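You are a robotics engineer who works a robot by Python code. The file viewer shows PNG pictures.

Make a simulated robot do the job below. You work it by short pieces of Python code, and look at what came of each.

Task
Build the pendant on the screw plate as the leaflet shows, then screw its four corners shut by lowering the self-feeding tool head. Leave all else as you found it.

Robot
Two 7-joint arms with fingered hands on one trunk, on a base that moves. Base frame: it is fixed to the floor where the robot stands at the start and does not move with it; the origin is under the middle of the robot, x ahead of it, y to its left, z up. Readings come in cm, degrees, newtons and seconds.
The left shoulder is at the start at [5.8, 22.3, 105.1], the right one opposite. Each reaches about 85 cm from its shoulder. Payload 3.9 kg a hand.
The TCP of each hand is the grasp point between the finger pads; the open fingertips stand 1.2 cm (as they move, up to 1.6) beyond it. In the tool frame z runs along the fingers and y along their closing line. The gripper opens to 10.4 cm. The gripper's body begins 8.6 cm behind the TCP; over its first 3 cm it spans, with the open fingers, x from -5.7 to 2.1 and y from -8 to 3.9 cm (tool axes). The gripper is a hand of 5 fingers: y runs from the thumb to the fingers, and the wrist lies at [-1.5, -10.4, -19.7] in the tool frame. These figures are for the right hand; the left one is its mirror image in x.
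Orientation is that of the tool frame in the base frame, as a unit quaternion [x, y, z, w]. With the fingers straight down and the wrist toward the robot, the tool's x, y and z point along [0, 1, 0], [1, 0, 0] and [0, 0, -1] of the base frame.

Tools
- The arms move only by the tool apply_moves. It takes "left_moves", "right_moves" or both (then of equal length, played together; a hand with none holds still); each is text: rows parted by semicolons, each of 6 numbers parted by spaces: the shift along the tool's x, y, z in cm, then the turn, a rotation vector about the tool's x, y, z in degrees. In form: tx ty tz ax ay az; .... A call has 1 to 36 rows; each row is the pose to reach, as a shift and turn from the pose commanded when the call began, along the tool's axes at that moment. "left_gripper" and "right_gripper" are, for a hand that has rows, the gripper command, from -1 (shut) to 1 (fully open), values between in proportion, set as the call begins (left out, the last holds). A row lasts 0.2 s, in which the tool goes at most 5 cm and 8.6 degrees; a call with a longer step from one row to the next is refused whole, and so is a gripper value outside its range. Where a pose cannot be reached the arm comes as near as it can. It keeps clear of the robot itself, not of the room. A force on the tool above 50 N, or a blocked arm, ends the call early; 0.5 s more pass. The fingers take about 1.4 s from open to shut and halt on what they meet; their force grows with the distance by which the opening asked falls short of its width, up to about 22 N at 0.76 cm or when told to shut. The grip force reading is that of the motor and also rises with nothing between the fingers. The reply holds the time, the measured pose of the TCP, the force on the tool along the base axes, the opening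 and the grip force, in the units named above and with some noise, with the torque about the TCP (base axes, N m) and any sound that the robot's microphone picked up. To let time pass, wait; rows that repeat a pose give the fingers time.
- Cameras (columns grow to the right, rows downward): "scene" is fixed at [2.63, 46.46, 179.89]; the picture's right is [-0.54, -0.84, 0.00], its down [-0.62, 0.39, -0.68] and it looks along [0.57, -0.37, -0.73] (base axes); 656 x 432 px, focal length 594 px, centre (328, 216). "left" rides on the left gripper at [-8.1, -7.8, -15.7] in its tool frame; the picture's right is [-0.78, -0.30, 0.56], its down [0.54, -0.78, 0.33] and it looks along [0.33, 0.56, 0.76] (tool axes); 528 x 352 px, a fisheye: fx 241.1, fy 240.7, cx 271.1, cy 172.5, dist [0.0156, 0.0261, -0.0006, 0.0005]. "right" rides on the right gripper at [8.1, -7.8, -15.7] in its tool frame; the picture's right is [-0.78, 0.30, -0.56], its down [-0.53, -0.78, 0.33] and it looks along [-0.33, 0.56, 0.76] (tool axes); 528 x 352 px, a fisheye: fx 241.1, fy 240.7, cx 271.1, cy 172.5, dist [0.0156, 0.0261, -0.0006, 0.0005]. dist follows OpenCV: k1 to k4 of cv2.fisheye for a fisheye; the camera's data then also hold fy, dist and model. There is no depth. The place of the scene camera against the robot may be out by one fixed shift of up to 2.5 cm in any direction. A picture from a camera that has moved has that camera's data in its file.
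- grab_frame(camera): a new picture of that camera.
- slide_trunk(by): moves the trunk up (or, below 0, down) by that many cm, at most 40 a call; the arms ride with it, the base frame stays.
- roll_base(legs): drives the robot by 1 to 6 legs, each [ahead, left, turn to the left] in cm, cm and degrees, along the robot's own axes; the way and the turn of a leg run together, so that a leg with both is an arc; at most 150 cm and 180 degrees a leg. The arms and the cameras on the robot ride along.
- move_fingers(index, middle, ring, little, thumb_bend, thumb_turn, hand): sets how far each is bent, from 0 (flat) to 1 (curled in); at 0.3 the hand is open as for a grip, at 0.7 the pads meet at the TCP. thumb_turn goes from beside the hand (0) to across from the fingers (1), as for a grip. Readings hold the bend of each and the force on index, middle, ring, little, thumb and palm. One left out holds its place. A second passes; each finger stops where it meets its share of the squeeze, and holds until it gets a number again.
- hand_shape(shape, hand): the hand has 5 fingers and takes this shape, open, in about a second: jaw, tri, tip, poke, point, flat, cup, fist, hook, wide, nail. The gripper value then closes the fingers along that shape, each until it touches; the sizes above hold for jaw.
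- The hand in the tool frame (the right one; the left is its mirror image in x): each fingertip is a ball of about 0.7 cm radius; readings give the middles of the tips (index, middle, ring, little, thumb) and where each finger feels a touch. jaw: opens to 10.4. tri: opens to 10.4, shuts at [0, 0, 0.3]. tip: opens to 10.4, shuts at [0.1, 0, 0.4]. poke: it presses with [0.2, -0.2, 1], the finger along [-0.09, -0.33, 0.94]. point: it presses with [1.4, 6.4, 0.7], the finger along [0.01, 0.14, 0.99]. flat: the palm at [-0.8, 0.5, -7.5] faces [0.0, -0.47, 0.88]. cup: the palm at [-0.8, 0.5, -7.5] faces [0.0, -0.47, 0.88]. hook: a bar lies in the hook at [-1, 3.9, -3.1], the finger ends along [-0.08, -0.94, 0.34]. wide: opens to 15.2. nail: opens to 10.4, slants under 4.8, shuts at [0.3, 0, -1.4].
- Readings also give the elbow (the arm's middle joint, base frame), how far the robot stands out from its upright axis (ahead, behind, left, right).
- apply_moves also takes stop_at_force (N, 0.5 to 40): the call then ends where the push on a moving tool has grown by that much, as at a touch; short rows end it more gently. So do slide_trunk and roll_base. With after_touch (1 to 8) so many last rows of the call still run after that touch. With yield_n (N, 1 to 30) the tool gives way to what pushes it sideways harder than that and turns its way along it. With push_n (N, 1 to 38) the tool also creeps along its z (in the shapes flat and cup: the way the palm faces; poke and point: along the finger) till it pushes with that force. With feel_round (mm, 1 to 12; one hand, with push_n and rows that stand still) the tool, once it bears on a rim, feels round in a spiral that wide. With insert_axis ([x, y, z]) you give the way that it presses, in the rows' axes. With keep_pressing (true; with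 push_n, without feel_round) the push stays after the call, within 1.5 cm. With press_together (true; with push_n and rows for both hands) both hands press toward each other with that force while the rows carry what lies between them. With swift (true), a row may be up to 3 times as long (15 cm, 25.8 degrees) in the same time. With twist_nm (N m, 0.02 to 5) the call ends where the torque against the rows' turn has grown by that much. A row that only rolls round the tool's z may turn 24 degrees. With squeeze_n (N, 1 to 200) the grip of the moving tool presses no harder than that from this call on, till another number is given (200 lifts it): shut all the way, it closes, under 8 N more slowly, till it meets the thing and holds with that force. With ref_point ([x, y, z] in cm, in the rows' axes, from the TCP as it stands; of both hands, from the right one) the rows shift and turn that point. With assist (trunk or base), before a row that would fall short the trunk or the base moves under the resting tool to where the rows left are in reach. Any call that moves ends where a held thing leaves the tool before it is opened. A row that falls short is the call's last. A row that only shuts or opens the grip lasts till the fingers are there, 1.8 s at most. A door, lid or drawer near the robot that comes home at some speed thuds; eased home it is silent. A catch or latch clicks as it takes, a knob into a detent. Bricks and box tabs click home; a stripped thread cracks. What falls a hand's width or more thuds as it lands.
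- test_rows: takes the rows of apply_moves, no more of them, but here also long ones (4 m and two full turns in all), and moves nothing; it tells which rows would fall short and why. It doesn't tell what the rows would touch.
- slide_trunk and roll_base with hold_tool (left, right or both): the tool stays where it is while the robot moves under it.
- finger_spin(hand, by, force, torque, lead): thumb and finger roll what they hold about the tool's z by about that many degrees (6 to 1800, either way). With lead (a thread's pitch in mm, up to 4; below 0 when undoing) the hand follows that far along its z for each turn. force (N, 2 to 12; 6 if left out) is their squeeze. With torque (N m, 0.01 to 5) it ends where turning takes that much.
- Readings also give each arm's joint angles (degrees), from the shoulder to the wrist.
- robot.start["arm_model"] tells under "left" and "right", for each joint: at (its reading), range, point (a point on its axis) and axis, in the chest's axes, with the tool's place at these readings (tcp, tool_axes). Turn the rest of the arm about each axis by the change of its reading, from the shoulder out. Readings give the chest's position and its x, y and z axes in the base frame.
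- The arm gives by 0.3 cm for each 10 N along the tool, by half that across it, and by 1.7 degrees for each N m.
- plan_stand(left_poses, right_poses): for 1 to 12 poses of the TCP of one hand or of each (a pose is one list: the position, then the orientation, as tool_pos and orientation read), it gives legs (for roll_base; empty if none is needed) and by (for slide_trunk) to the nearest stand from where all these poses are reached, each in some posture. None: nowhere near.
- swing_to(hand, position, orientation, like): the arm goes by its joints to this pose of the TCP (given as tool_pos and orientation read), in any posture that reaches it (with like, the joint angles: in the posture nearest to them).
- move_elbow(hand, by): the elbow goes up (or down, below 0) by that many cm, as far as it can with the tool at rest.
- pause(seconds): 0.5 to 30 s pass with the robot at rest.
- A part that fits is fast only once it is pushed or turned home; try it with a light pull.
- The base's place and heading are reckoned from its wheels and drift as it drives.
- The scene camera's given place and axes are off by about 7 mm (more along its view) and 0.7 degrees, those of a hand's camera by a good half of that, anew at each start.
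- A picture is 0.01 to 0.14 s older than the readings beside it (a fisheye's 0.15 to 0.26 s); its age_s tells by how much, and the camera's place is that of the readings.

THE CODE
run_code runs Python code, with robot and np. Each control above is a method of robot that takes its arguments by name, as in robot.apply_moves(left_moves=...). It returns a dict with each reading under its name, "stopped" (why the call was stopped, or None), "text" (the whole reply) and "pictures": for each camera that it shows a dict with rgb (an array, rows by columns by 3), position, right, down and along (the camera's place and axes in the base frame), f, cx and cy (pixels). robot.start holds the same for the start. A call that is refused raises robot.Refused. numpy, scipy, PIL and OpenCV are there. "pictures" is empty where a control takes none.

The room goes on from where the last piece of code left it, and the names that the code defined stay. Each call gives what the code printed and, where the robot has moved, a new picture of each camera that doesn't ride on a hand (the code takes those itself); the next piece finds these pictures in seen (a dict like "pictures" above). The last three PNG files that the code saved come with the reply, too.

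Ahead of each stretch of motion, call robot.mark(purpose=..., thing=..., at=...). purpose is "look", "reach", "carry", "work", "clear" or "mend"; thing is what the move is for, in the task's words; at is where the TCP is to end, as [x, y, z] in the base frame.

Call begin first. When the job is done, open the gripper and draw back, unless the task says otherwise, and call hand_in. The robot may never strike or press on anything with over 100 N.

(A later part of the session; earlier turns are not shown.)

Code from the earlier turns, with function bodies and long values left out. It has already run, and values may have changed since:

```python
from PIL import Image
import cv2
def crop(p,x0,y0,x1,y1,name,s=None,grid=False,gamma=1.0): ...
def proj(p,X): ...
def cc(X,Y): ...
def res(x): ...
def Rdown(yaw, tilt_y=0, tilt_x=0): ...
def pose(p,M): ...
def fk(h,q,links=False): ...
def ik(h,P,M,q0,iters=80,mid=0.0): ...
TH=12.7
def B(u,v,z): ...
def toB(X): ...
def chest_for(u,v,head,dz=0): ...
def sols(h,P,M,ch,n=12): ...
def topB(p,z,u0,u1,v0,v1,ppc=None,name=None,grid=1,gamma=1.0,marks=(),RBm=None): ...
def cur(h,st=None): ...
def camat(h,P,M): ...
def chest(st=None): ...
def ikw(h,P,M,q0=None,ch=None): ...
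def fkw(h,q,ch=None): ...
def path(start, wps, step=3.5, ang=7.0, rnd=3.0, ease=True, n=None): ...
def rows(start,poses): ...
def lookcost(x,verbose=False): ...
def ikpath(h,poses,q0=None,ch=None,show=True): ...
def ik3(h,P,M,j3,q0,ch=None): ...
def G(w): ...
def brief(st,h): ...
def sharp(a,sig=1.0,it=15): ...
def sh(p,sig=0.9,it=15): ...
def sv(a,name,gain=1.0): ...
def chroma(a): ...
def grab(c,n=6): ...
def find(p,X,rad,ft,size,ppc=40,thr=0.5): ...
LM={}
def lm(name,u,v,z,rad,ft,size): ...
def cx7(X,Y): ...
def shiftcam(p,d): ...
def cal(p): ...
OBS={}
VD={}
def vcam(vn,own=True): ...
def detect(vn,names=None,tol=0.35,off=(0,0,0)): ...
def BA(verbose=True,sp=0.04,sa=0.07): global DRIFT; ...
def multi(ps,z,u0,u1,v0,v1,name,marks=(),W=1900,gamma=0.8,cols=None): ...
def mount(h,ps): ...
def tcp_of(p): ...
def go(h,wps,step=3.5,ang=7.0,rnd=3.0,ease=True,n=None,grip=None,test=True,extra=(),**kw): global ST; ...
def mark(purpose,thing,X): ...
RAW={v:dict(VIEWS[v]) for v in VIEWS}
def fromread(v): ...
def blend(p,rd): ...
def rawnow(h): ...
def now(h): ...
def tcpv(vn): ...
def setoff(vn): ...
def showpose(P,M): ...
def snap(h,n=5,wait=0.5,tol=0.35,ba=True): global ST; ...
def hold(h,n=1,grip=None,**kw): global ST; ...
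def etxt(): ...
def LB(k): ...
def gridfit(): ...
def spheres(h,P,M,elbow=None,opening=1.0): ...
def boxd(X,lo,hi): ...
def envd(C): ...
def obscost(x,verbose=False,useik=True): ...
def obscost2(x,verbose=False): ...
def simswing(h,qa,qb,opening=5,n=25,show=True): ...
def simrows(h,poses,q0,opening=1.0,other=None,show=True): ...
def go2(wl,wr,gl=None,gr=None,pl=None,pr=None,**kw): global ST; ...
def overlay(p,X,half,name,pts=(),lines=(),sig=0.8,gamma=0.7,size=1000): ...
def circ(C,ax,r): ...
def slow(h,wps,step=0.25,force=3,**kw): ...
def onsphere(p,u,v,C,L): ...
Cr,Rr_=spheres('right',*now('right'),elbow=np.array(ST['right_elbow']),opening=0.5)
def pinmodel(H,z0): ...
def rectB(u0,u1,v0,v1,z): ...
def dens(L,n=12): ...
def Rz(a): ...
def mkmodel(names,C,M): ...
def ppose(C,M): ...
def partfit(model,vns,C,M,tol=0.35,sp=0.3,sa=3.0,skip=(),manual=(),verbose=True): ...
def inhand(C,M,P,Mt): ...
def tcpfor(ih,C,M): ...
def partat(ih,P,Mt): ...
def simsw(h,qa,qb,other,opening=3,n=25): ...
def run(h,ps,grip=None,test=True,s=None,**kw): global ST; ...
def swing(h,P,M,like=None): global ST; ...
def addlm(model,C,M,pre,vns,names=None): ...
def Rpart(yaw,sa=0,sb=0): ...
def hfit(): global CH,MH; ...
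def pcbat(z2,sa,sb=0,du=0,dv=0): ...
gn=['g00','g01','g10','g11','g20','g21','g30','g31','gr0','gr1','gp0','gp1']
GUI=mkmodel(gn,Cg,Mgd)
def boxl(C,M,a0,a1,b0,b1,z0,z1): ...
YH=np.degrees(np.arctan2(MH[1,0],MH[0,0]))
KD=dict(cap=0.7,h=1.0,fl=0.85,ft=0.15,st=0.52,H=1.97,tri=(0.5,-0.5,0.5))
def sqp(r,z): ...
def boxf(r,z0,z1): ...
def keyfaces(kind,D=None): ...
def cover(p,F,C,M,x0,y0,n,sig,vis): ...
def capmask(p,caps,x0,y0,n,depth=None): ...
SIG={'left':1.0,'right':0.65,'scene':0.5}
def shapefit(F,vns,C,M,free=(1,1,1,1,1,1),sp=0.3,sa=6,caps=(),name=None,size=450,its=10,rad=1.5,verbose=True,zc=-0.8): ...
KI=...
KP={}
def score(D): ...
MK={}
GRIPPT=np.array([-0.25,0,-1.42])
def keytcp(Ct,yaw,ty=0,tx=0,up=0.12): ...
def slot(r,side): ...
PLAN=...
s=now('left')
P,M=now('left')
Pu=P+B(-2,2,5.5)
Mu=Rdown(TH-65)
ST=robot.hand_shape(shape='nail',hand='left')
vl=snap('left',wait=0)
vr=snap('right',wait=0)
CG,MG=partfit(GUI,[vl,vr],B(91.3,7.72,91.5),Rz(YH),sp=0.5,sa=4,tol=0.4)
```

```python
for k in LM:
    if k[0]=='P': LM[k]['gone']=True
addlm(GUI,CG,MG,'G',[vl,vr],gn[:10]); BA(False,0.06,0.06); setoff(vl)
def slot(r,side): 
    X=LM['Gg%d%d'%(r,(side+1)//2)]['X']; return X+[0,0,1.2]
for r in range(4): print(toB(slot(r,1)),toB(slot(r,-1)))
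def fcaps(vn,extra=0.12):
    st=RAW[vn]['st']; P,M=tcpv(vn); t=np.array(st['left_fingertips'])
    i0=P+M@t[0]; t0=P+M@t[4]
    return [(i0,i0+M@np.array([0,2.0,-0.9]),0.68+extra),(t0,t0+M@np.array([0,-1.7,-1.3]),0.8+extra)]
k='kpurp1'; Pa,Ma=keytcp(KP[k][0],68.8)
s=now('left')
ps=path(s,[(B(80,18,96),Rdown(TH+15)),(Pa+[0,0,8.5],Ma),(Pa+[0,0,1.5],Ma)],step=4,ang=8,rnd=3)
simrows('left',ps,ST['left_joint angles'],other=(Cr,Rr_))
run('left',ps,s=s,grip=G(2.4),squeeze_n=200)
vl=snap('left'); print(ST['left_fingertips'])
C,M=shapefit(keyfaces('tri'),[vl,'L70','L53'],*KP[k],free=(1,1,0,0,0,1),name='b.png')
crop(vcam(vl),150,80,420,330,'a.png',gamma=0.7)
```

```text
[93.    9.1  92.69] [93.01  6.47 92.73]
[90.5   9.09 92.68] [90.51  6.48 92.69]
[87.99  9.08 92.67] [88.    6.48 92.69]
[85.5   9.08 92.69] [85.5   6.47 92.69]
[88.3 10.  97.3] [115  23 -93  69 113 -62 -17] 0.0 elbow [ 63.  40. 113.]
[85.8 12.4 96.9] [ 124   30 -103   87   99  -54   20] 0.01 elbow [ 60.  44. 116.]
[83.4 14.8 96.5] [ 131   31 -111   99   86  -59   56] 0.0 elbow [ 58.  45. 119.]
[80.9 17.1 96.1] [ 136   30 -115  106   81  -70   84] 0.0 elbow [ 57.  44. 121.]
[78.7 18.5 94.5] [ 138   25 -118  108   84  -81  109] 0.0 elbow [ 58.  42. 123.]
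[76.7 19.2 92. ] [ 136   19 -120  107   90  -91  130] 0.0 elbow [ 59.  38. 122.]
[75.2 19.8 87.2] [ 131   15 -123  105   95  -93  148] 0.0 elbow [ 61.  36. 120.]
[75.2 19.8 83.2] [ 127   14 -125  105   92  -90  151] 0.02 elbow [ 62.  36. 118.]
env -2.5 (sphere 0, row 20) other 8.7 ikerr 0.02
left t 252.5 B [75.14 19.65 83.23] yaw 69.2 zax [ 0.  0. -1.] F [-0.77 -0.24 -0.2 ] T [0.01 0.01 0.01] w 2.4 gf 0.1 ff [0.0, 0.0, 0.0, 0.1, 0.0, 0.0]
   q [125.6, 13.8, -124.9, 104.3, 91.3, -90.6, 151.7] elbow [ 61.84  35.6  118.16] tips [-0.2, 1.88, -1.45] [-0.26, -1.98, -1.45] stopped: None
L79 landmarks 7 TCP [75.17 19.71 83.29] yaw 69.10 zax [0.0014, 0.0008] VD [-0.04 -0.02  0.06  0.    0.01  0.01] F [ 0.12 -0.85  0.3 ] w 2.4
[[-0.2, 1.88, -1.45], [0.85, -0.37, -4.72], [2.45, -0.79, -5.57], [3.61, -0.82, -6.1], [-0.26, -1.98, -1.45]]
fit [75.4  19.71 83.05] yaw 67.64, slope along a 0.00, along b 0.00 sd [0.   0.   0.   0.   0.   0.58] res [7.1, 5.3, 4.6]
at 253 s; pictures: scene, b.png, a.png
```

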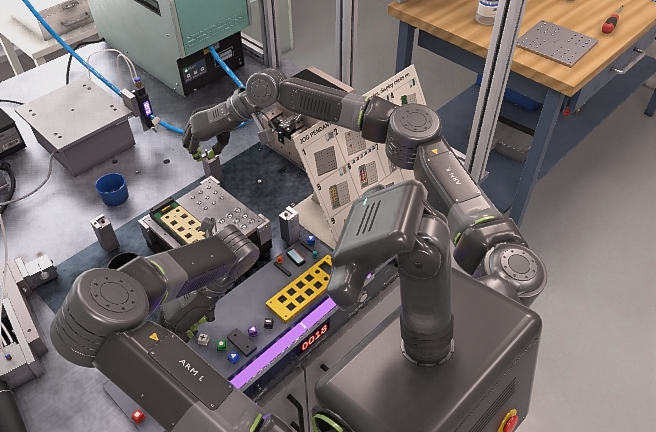

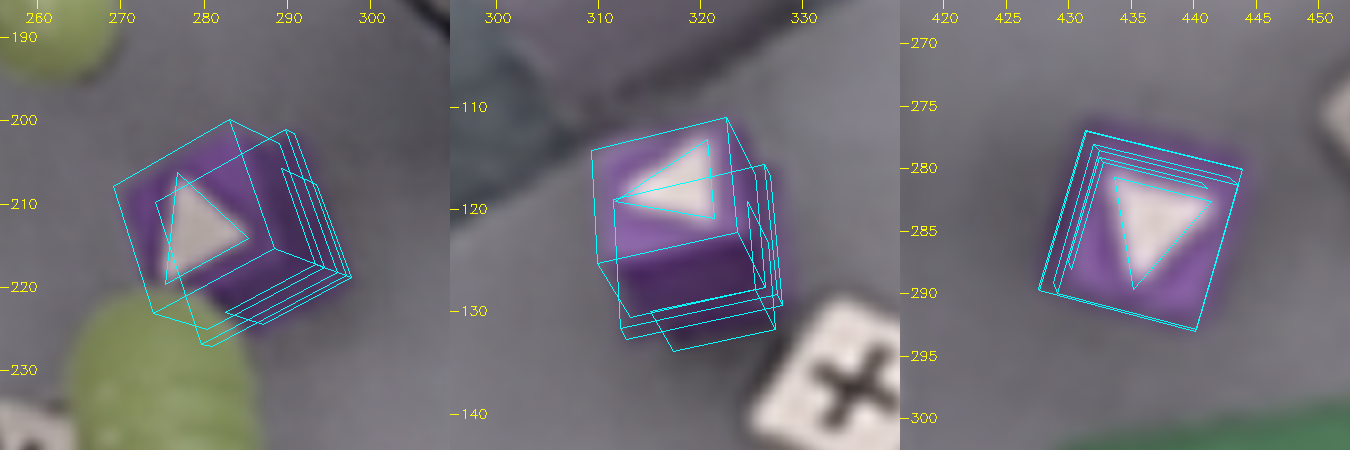

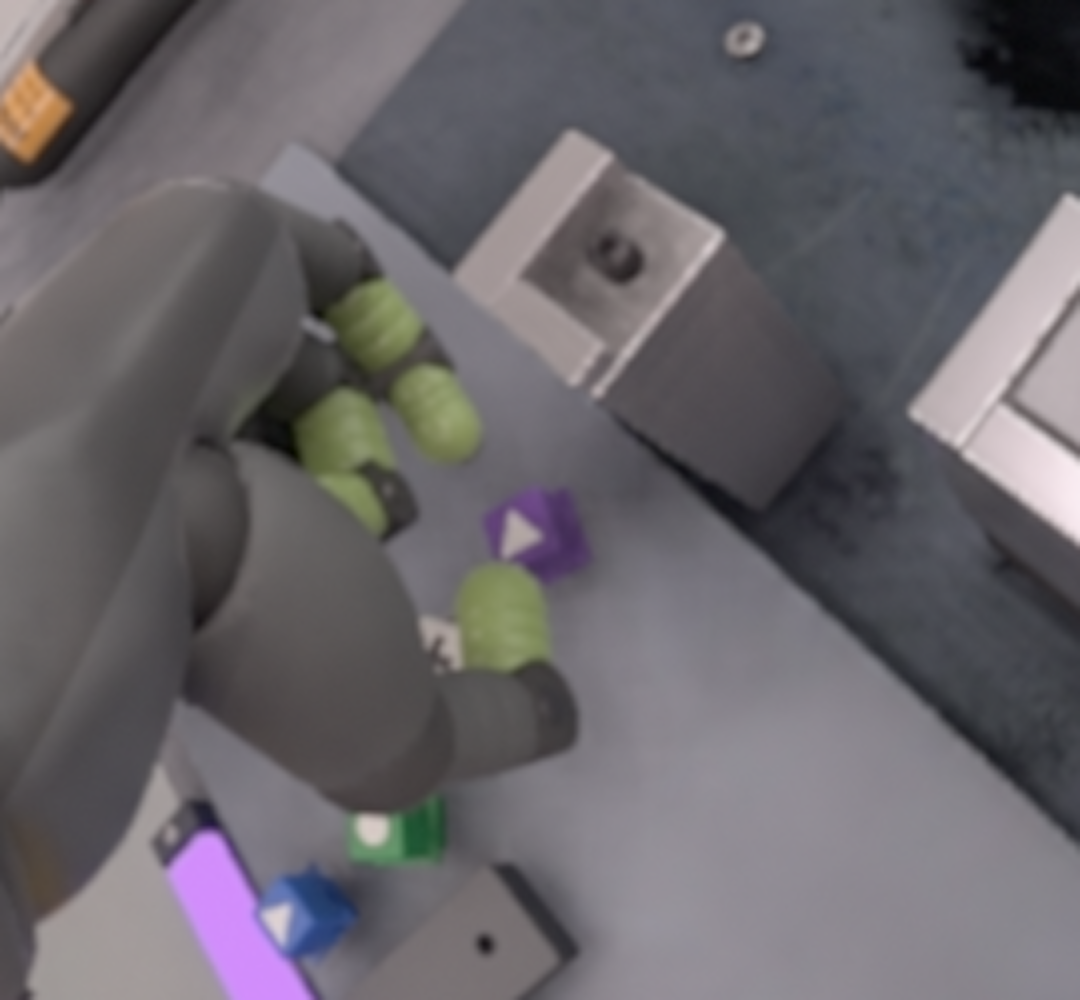

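```python
KP[k]=(C,M); Pa,Ma=keytcp(C,68.2,up=0.08)
go('left',[(Pa,Ma)],n=3)
hold('left',1,grip=-1,squeeze_n=5)
LM[k]['gone']=True
vl=snap('left',ba=False); print(ST['left_finger forces'],ST['left_fingertips'],ST.get('left_touch'))
C,M=shapefit(keyfaces('tri'),[vl],C,M,caps=fcaps(vl),sp=0.1,sa=4,name='b.png',size=700)
print(inhand(C,M,*tcpv(vl))[0])
```

```text
left t 254.0 B [75.26 19.89 81.59] yaw 68.1 zax [-0.01 -0.   -1.  ] F [ 0.59  0.79 -0.1 ] T [-0.04  0.02 -0.01] w 2.4 gf 0.2 ff [0.1, 0.0, 0.0, 0.0, 0.0, 0.0]
   q [123.9, 13.9, -125.7, 104.4, 89.5, -89.3, 151.6] elbow [ 62.63  35.28 117.19] tips [-0.2, 1.88, -1.45] [-0.26, -1.98, -1.45] stopped: None
["left joints allow a turn about the tool's z of: [110.0, -50.0]"]
left t 255.3 B [75.23 19.86 81.92] yaw 68.1 zax [-0. -0. -1.] F [-0.64 -0.57  2.9 ] T [0.01 0.01 0.01] w 1.13 gf 4.9 ff [4.5, 0.0, 0.0, 0.0, 4.6, 0.0]
   q [124.0, 13.9, -125.6, 104.4, 89.5, -89.4, 151.6] elbow [ 62.23  35.75 117.26] tips [-0.35, 1.18, -1.27] [-0.34, -1.46, -1.58] stopped: None
L80 landmarks 6 TCP [75.21 19.84 81.84] yaw 68.05 zax [-0.0057, -0.0035] VD None F [ 0.27 -0.16  2.8 ] w 1.03
[5.3, 0.1, 0.0, 0.0, 5.8, 0.0] [[-0.35, 1.18, -1.27], [0.9, -0.36, -5.58], [2.51, -0.71, -6.16], [3.69, -0.74, -6.78], [-0.34, -1.46, -1.58]] [[-0.09, 0.68, -0.93], None, None, None, [-0.12, -0.75, -0.93]]
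fit [75.52 19.67 83.17] yaw 69.25, slope along a -0.77, along b 1.08 sd [0.03 0.04 0.05 1.64 1.45 1.47] res [3.6]
[-0.35 -0.05 -1.33]
at 256 s; pictures: scene, b.png
```

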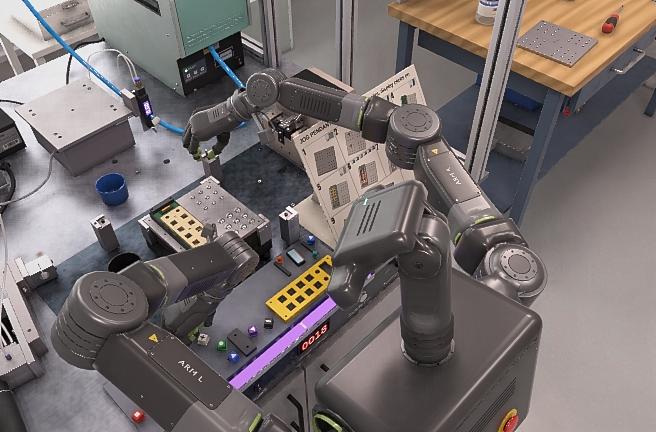

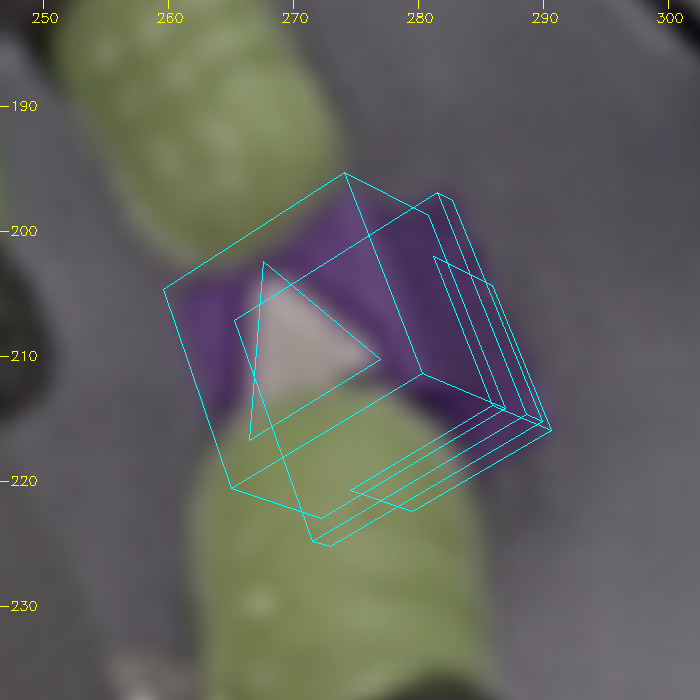

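```python
ih=inhand(KP[k][0]+B(0.05,0,0),KP[k][1],*tcpv(vl)); ih=(np.array([-0.33,-0.05,-1.25]),ih[1])
YG=TH+0.1
S=slot(1,-1); Pt,Mt=tcpfor(ih,S+[0,0,1.3],Rz(YG)); print(showpose(Pt,Mt))
s=now('left'); P,M=s
ps=path(s,[(P+[0,0,10],M),(B(82,14,96),Rdown(TH+30)),(Pt+[0,0,2.2],Mt),(Pt,Mt)],step=3.5,ang=7,rnd=4)
mark('carry','purple key',Pt-[0,0,1.2])
run('left',ps,s=s)
vl=snap('left',n=4); vr=snap('right',wait=0,n=4); print(ST['left_finger forces'],ST['left_fingertips'],ST.get('left_touch'))
C,M=shapefit(keyfaces('tri'),[vl,vr],*partat(ih,*tcpv(vl)),caps=fcaps(vl),sp=0.3,sa=6,name='b.png',size=800)
print(inhand(C,M,*tcpv(vl))[0],'stem end',toB(C+M@[0,0,-KD['H']]),'hole',toB(slot(1,-1)))
crop(vcam(vr),60,0,240,140,'a.png',gamma=0.6)
```

```text
[90.55  6.81 92.74] yaw 0.51 zax [-0.0054, 0.0039]
left t 259.2 B [90.69  6.68 92.49] yaw 0.8 zax [-0.    0.01 -1.  ] F [0.  0.  0.7] T [-0.02 -0.01  0.  ] w 0.95 gf 4.7 ff [4.6, 0.0, 0.1, 0.0, 4.7, 0.1]
   q [123.2, 9.2, -111.7, 75.1, 81.6, -64.6, 71.1] elbow [ 62.97  32.84 117.09] tips [-0.23, 1.02, -1.36] [-0.27, -1.38, -1.55] stopped: None
L81 landmarks 9 TCP [90.52  6.65 92.6 ] yaw 0.73 zax [-0.0035, 0.0077] VD [ 0.02  0.01 -0.1  -0.02 -0.05 -0.06] F [ 0.18 -0.55  0.4 ] w 0.95
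R82 landmarks 10 TCP [100.67  -5.65  96.17] yaw 63.45 zax [0.3388, 0.0626] VD [ 0.03 -0.03  0.05 -0.01 -0.02 -0.01] F [ 0.03  0.61 -0.4 ] w 1.15
[4.6, 0.0, 0.0, 0.0, 4.6, 0.0] [[-0.23, 1.02, -1.36], [0.91, -0.26, -5.67], [2.5, -0.48, -6.47], [3.63, -0.6, -6.84], [-0.27, -1.38, -1.55]] [[0.0, 0.6, -0.74], None, None, None, [-0.13, -0.89, -0.86]]
fit [90.36  6.36 93.75] yaw 3.41, slope along a 0.89, along b -1.79 sd [0.01 0.02 0.02 0.62 0.6  0.81] res [6.1, 7.9]
[-0.28 -0.16 -1.15] stem end [90.4   6.3  91.78] hole [90.51  6.48 92.69]
at 260 s; pictures: scene, b.png, a.png
```

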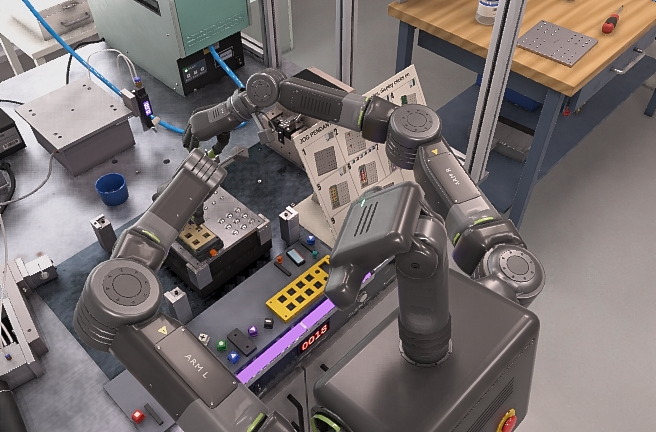

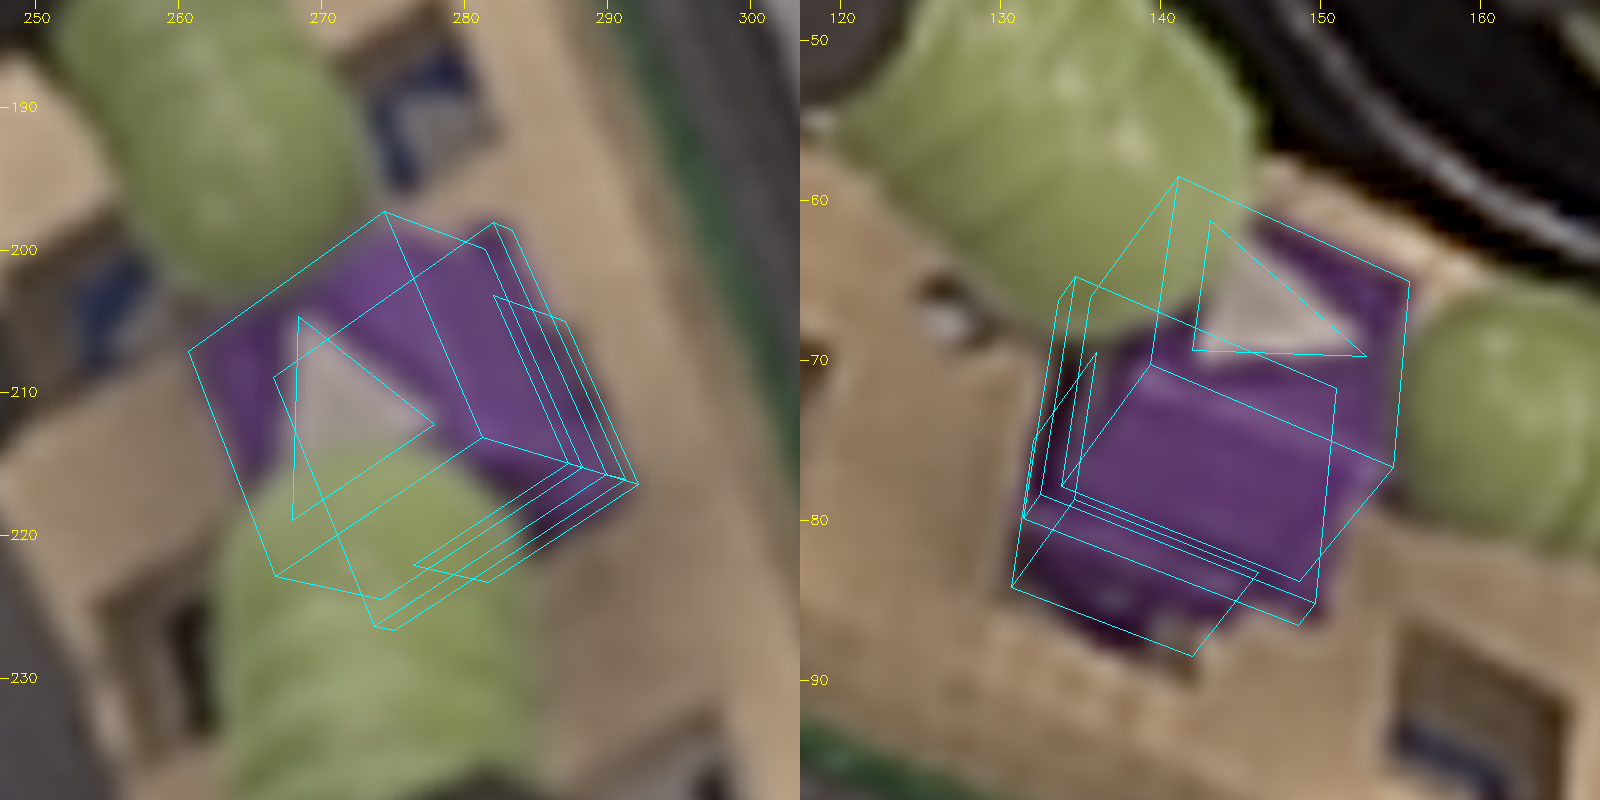

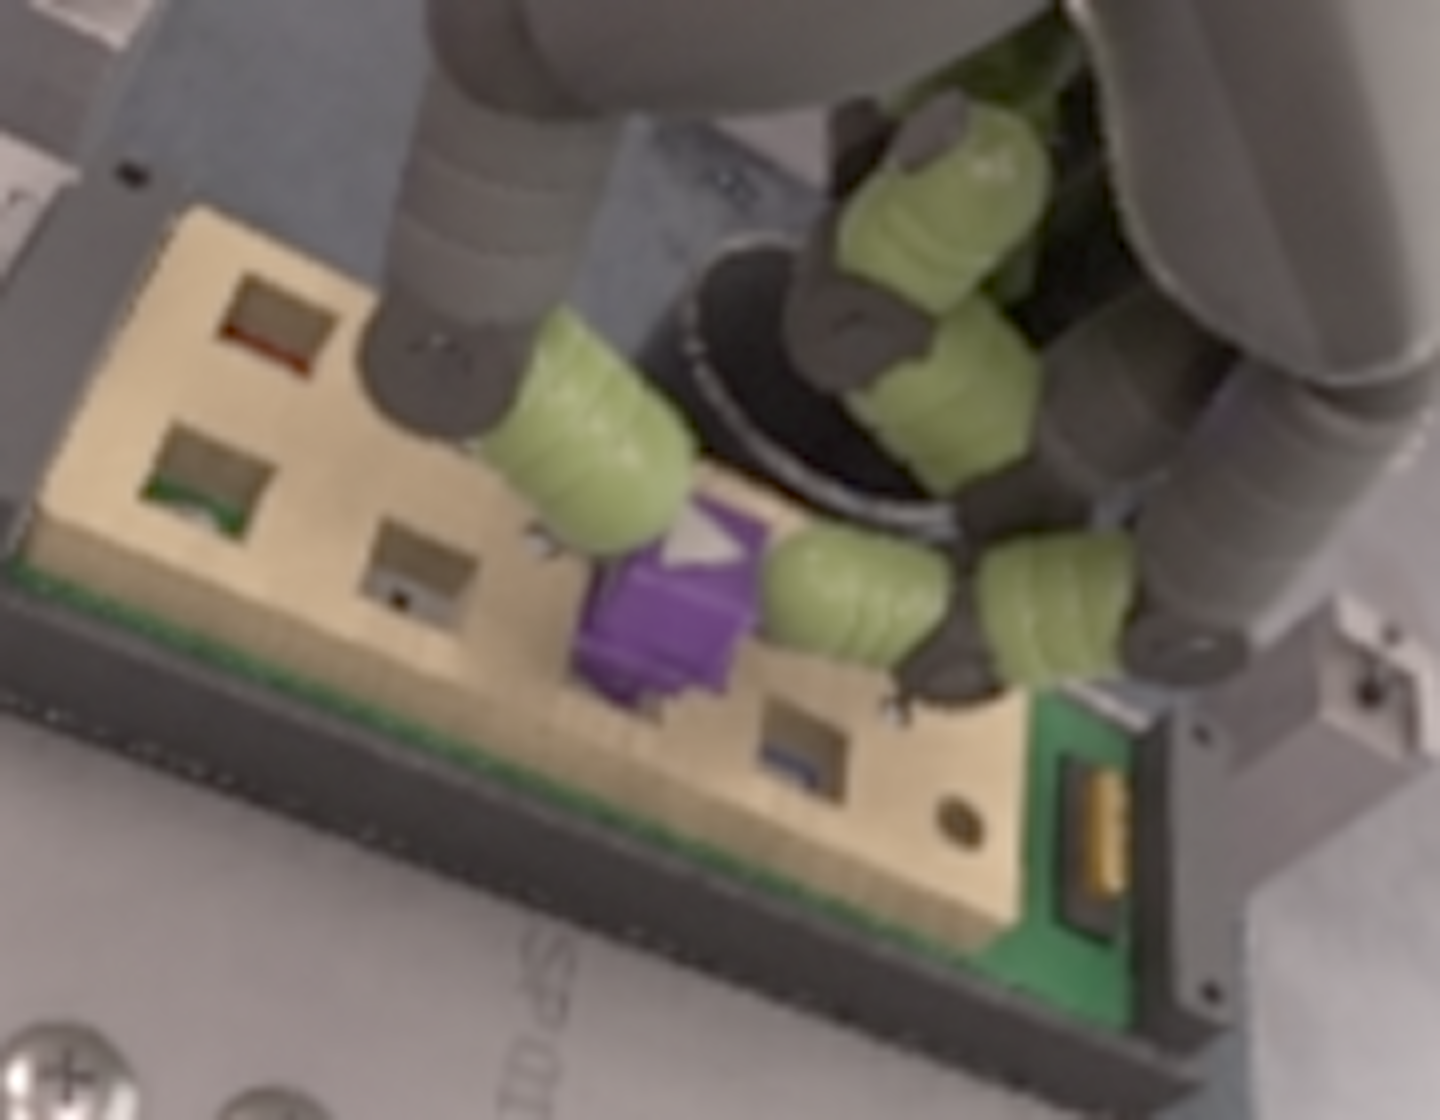

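```python
def resid(vn): 
    p=vcam(vn); print(vn,{k:round(float(np.hypot(*(proj(p,LM[k]['X'])-uv))),1) for k,uv in OBS[vn].items()})
resid(vl); resid(vr)
LM['Gg10']['gone']=True
def prune(vn,thr=0.7):
    p=vcam(vn); bad=[k for k,uv in OBS[vn].items() if np.hypot(*(proj(p,LM[k]['X'])-uv))>thr]
    for k in bad: OBS[vn].pop(k)
    return bad
for vn in (vl,vr): OBS[vn].pop('Gg10',None); print(prune(vn))
BA(False,0.06,0.06); setoff(vl); resid(vl); resid(vr); print(VD[vl],VD[vr])
C,M=shapefit(keyfaces('tri'),[vl,vr],C,M,caps=fcaps(vl),sp=0.3,sa=6,name='b.png',size=800)
print(inhand(C,M,*tcpv(vl))[0],'stem end',toB(C+M@[0,0,-KD['H']]),'hole',toB(slot(1,-1)))
```

```text
L81 {'cNR': 0.1, 'wash1': 0.3, 'cFR': 0.3, 'HhsFL': 0.4, 'HhsFR': 0.2, 'HhsNR': 0.3, 'Gg11': 0.9, 'Gg30': 0.1, 'Gg31': 0.1}
R82 {'cFR': 0.3, 'HhsFL': 0.0, 'HhsNL': 0.2, 'HhsFR': 0.1, 'HhsNR': 0.1, 'Gg00': 0.1, 'Gg20': 0.1, 'Gg30': 0.0, 'Gg31': 0.0, 'Ggr0': 0.0}
['Gg11']
[]
L81 {'cNR': 0.1, 'wash1': 0.3, 'cFR': 0.3, 'HhsFL': 0.5, 'HhsFR': 0.1, 'HhsNR': 0.2, 'Gg30': 0.1, 'Gg31': 0.1}
R82 {'cFR': 0.3, 'HhsFL': 0.0, 'HhsNL': 0.2, 'HhsFR': 0.1, 'HhsNR': 0.1, 'Gg00': 0.1, 'Gg20': 0.1, 'Gg30': 0.0, 'Gg31': 0.0, 'Ggr0': 0.0}
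[ 0.01  0.01 -0.11 -0.02 -0.04 -0.05] [ 0.03 -0.03  0.05 -0.01 -0.02 -0.01]
fit [90.38  6.38 93.73] yaw 3.43, slope along a 0.65, along b -2.46 sd [0.01 0.02 0.02 0.77 0.61 0.82] res [6.6, 7.7]
[-0.26 -0.15 -1.13] stem end [90.4   6.3  91.76] hole [90.51  6.48 92.69]
at 260 s; pictures: b.png
```

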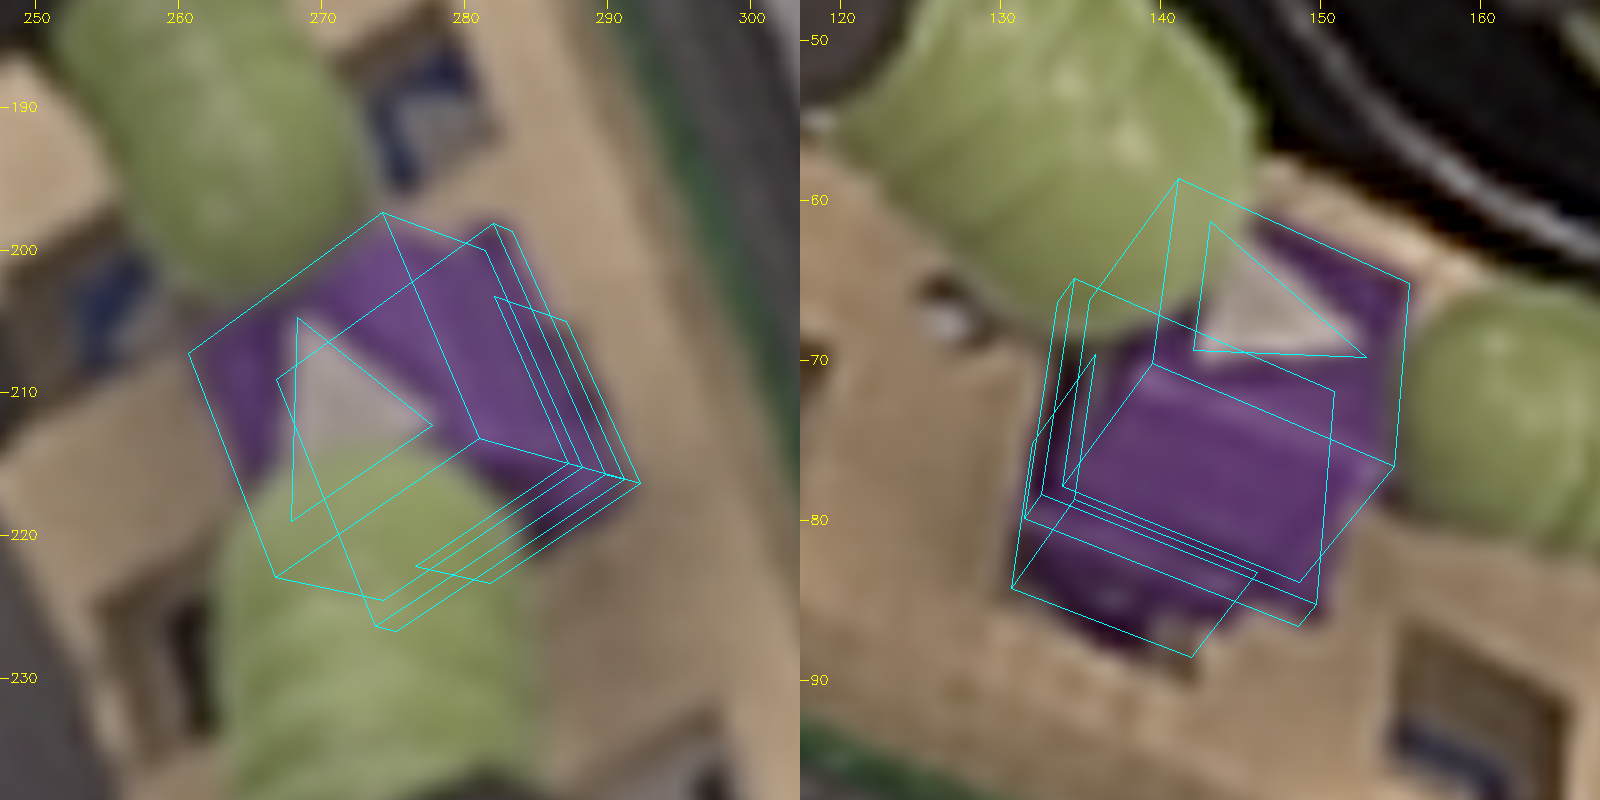

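```python
ih=inhand(C,M,*tcpv(vl))
P1,M1=tcpfor(ih,S+[0,0,1.0],Rz(YG)); P2,M2=tcpfor(ih,S+[0,0,0.05],Rz(YG))
mark('carry','purple key',P2)
s=now('left'); run('left',[(P1,M1),(P1,M1)]+path((P1,M1),[(P2,M2)],step=0.16,ease=False,rnd=0.1),s=s,stop_at_force=2.5)
vl=snap('left',n=4); vr=snap('right',wait=0,n=4); print(ST['left_mean force'],ST['left_finger forces'],ST['left_fingertips'],ST.get('left_touch'))
C,M=shapefit(keyfaces('tri'),[vl,vr],*partat(ih,*tcpv(vl)),caps=fcaps(vl),sp=0.3,sa=6,name='b.png',size=800)
print(inhand(C,M,*tcpv(vl))[0],'stem end',toB(C+M@[0,0,-KD['H']]),'hole',toB(slot(1,-1)))
crop(vcam(vr),60,0,240,140,'a.png',gamma=0.6)
```

```text
left t 261.6 B [90.59  6.79 92.13] yaw -2.6 zax [-0.02  0.05 -1.  ] F [-0.47 -0.71  0.6 ] T [-0.02 -0.01 -0.01] w 1.01 gf 5.4 ff [5.2, 0.1, 0.1, 0.0, 5.7, 0.0]
   q [122.4, 8.8, -111.4, 73.7, 82.3, -64.9, 65.7] elbow [ 63.12  32.84 116.83] tips [-0.32, 1.18, -1.23] [-0.27, -1.38, -1.55] stopped: stopped in row 7 (left hand): the force on the tool changed by as much as was asked; the commanded pose now lies on the row's line, as far along as the tool got
["stopped in row 7 (left hand): the force on the tool changed by as much as was asked; the commanded pose now lies on the row's line, as far along as the tool got"]
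L83 landmarks 8 TCP [90.6   6.82 92.2 ] yaw -2.74 zax [-0.0171, 0.0512] VD [-0.02 -0.03 -0.02 -0.03  0.   -0.02] F [ 0.86 -0.3   1.1 ] w 1.01
R84 landmarks 10 TCP [100.66  -5.62  96.15] yaw 63.45 zax [0.3388, 0.0626] VD [ 0.01 -0.05  0.07  0.01 -0.02 -0.02] F [-0.39 -0.83  0.1 ] w 1.15
[0.16, -0.53, 0.97] [5.0, 0.0, 0.0, 0.0, 5.7, 0.1] [[-0.32, 1.18, -1.23], [0.91, -0.26, -5.67], [2.5, -0.48, -6.47], [3.63, -0.6, -6.84], [-0.27, -1.38, -1.55]] [[0.01, 0.6, -0.93], None, None, None, [-0.13, -0.93, -0.9]]
fit [90.47  6.41 93.44] yaw -2.94, slope along a 1.03, along b 3.35 sd [0.01 0.02 0.02 0.64 0.72 0.94] res [7.3, 7.7]
[-0.35 -0.14 -1.25] stem end [90.51  6.52 91.47] hole [90.5   6.48 92.7 ]
at 262 s; pictures: scene, b.png, a.png
```

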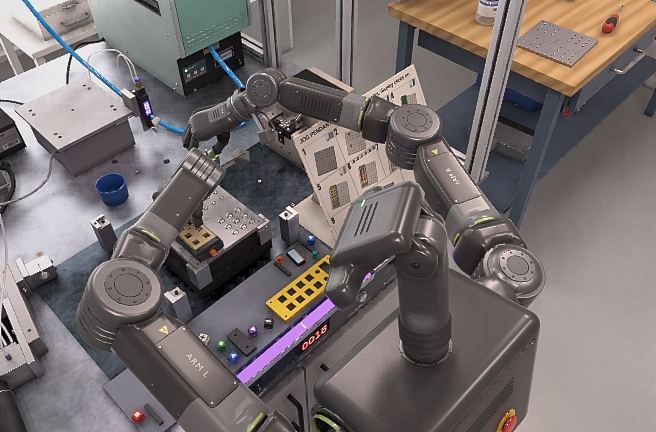

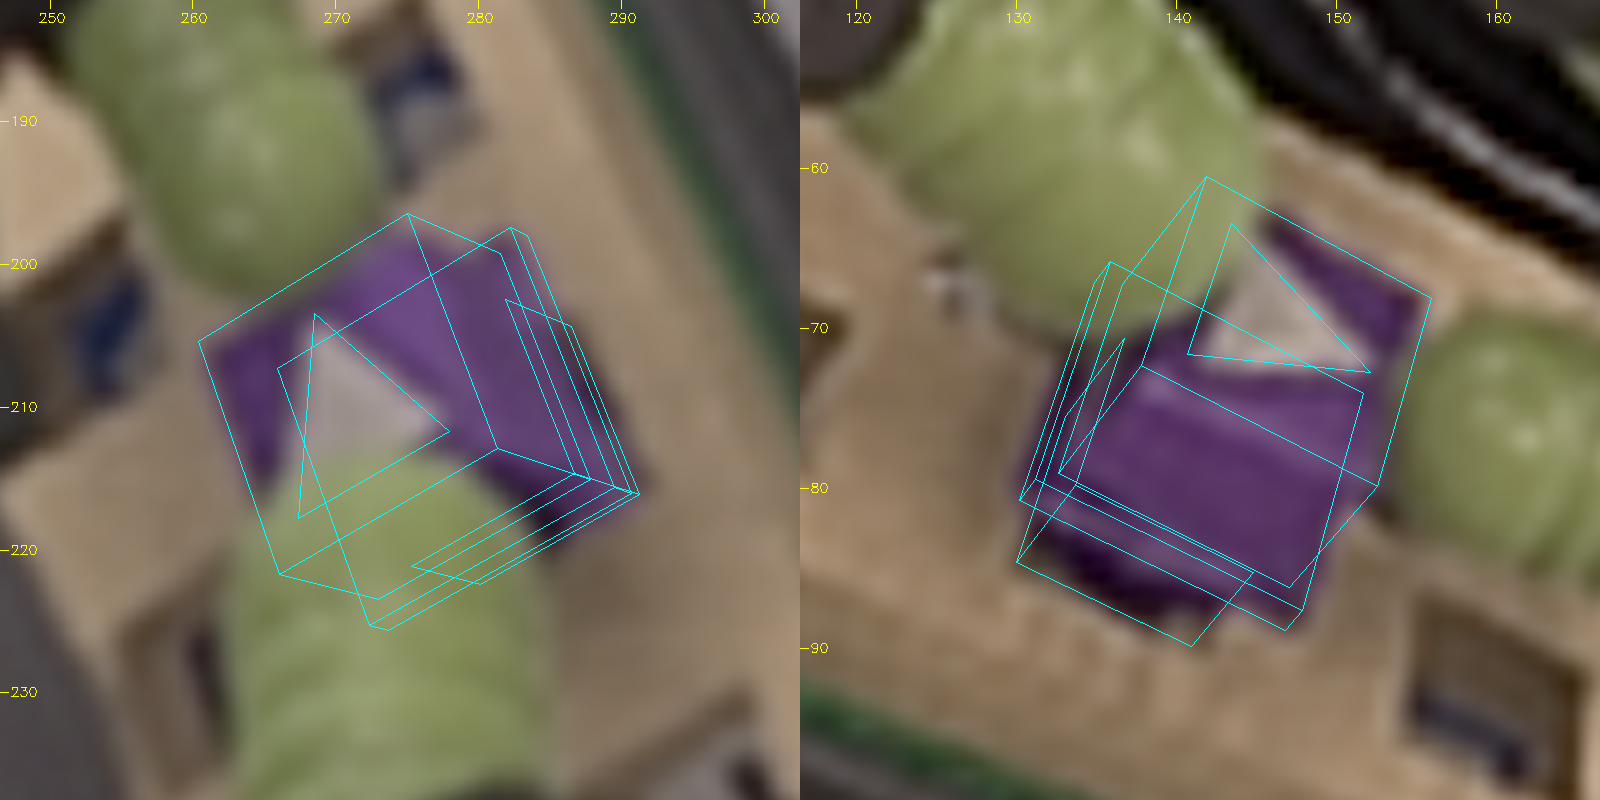

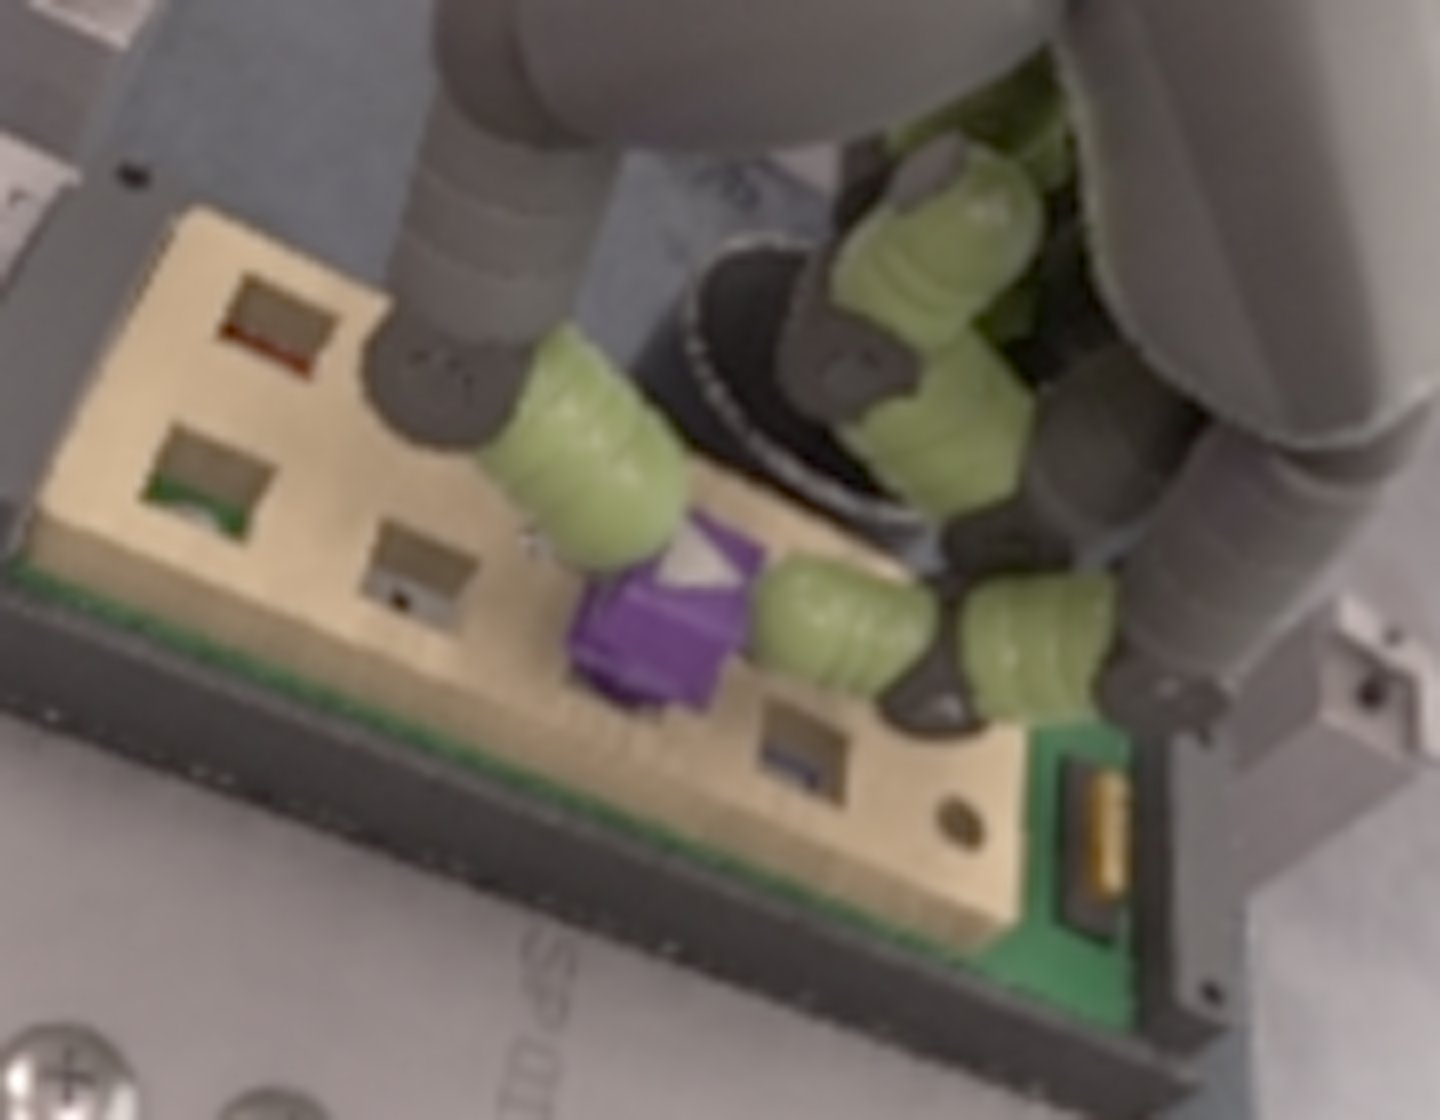

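```python
Hc=LM['Gg10']['X']; hl=[np.array([Hc+Rz(YG)@x for x in np.vstack([sqp(0.6,0),sqp(0.6,0)[:1]])])]
ims=[overlay(vcam(v),Hc+[0,0,0.5],16,None,lines=L,size=620,gamma=0.45,sig=0.6) for L in ((),hl) for v in ('R78','R82','R84')]
Image.fromarray(np.vstack([np.hstack(ims[:3]),np.hstack(ims[3:])])).save('a.png')
```

```text
at 262 s; pictures: a.png
```

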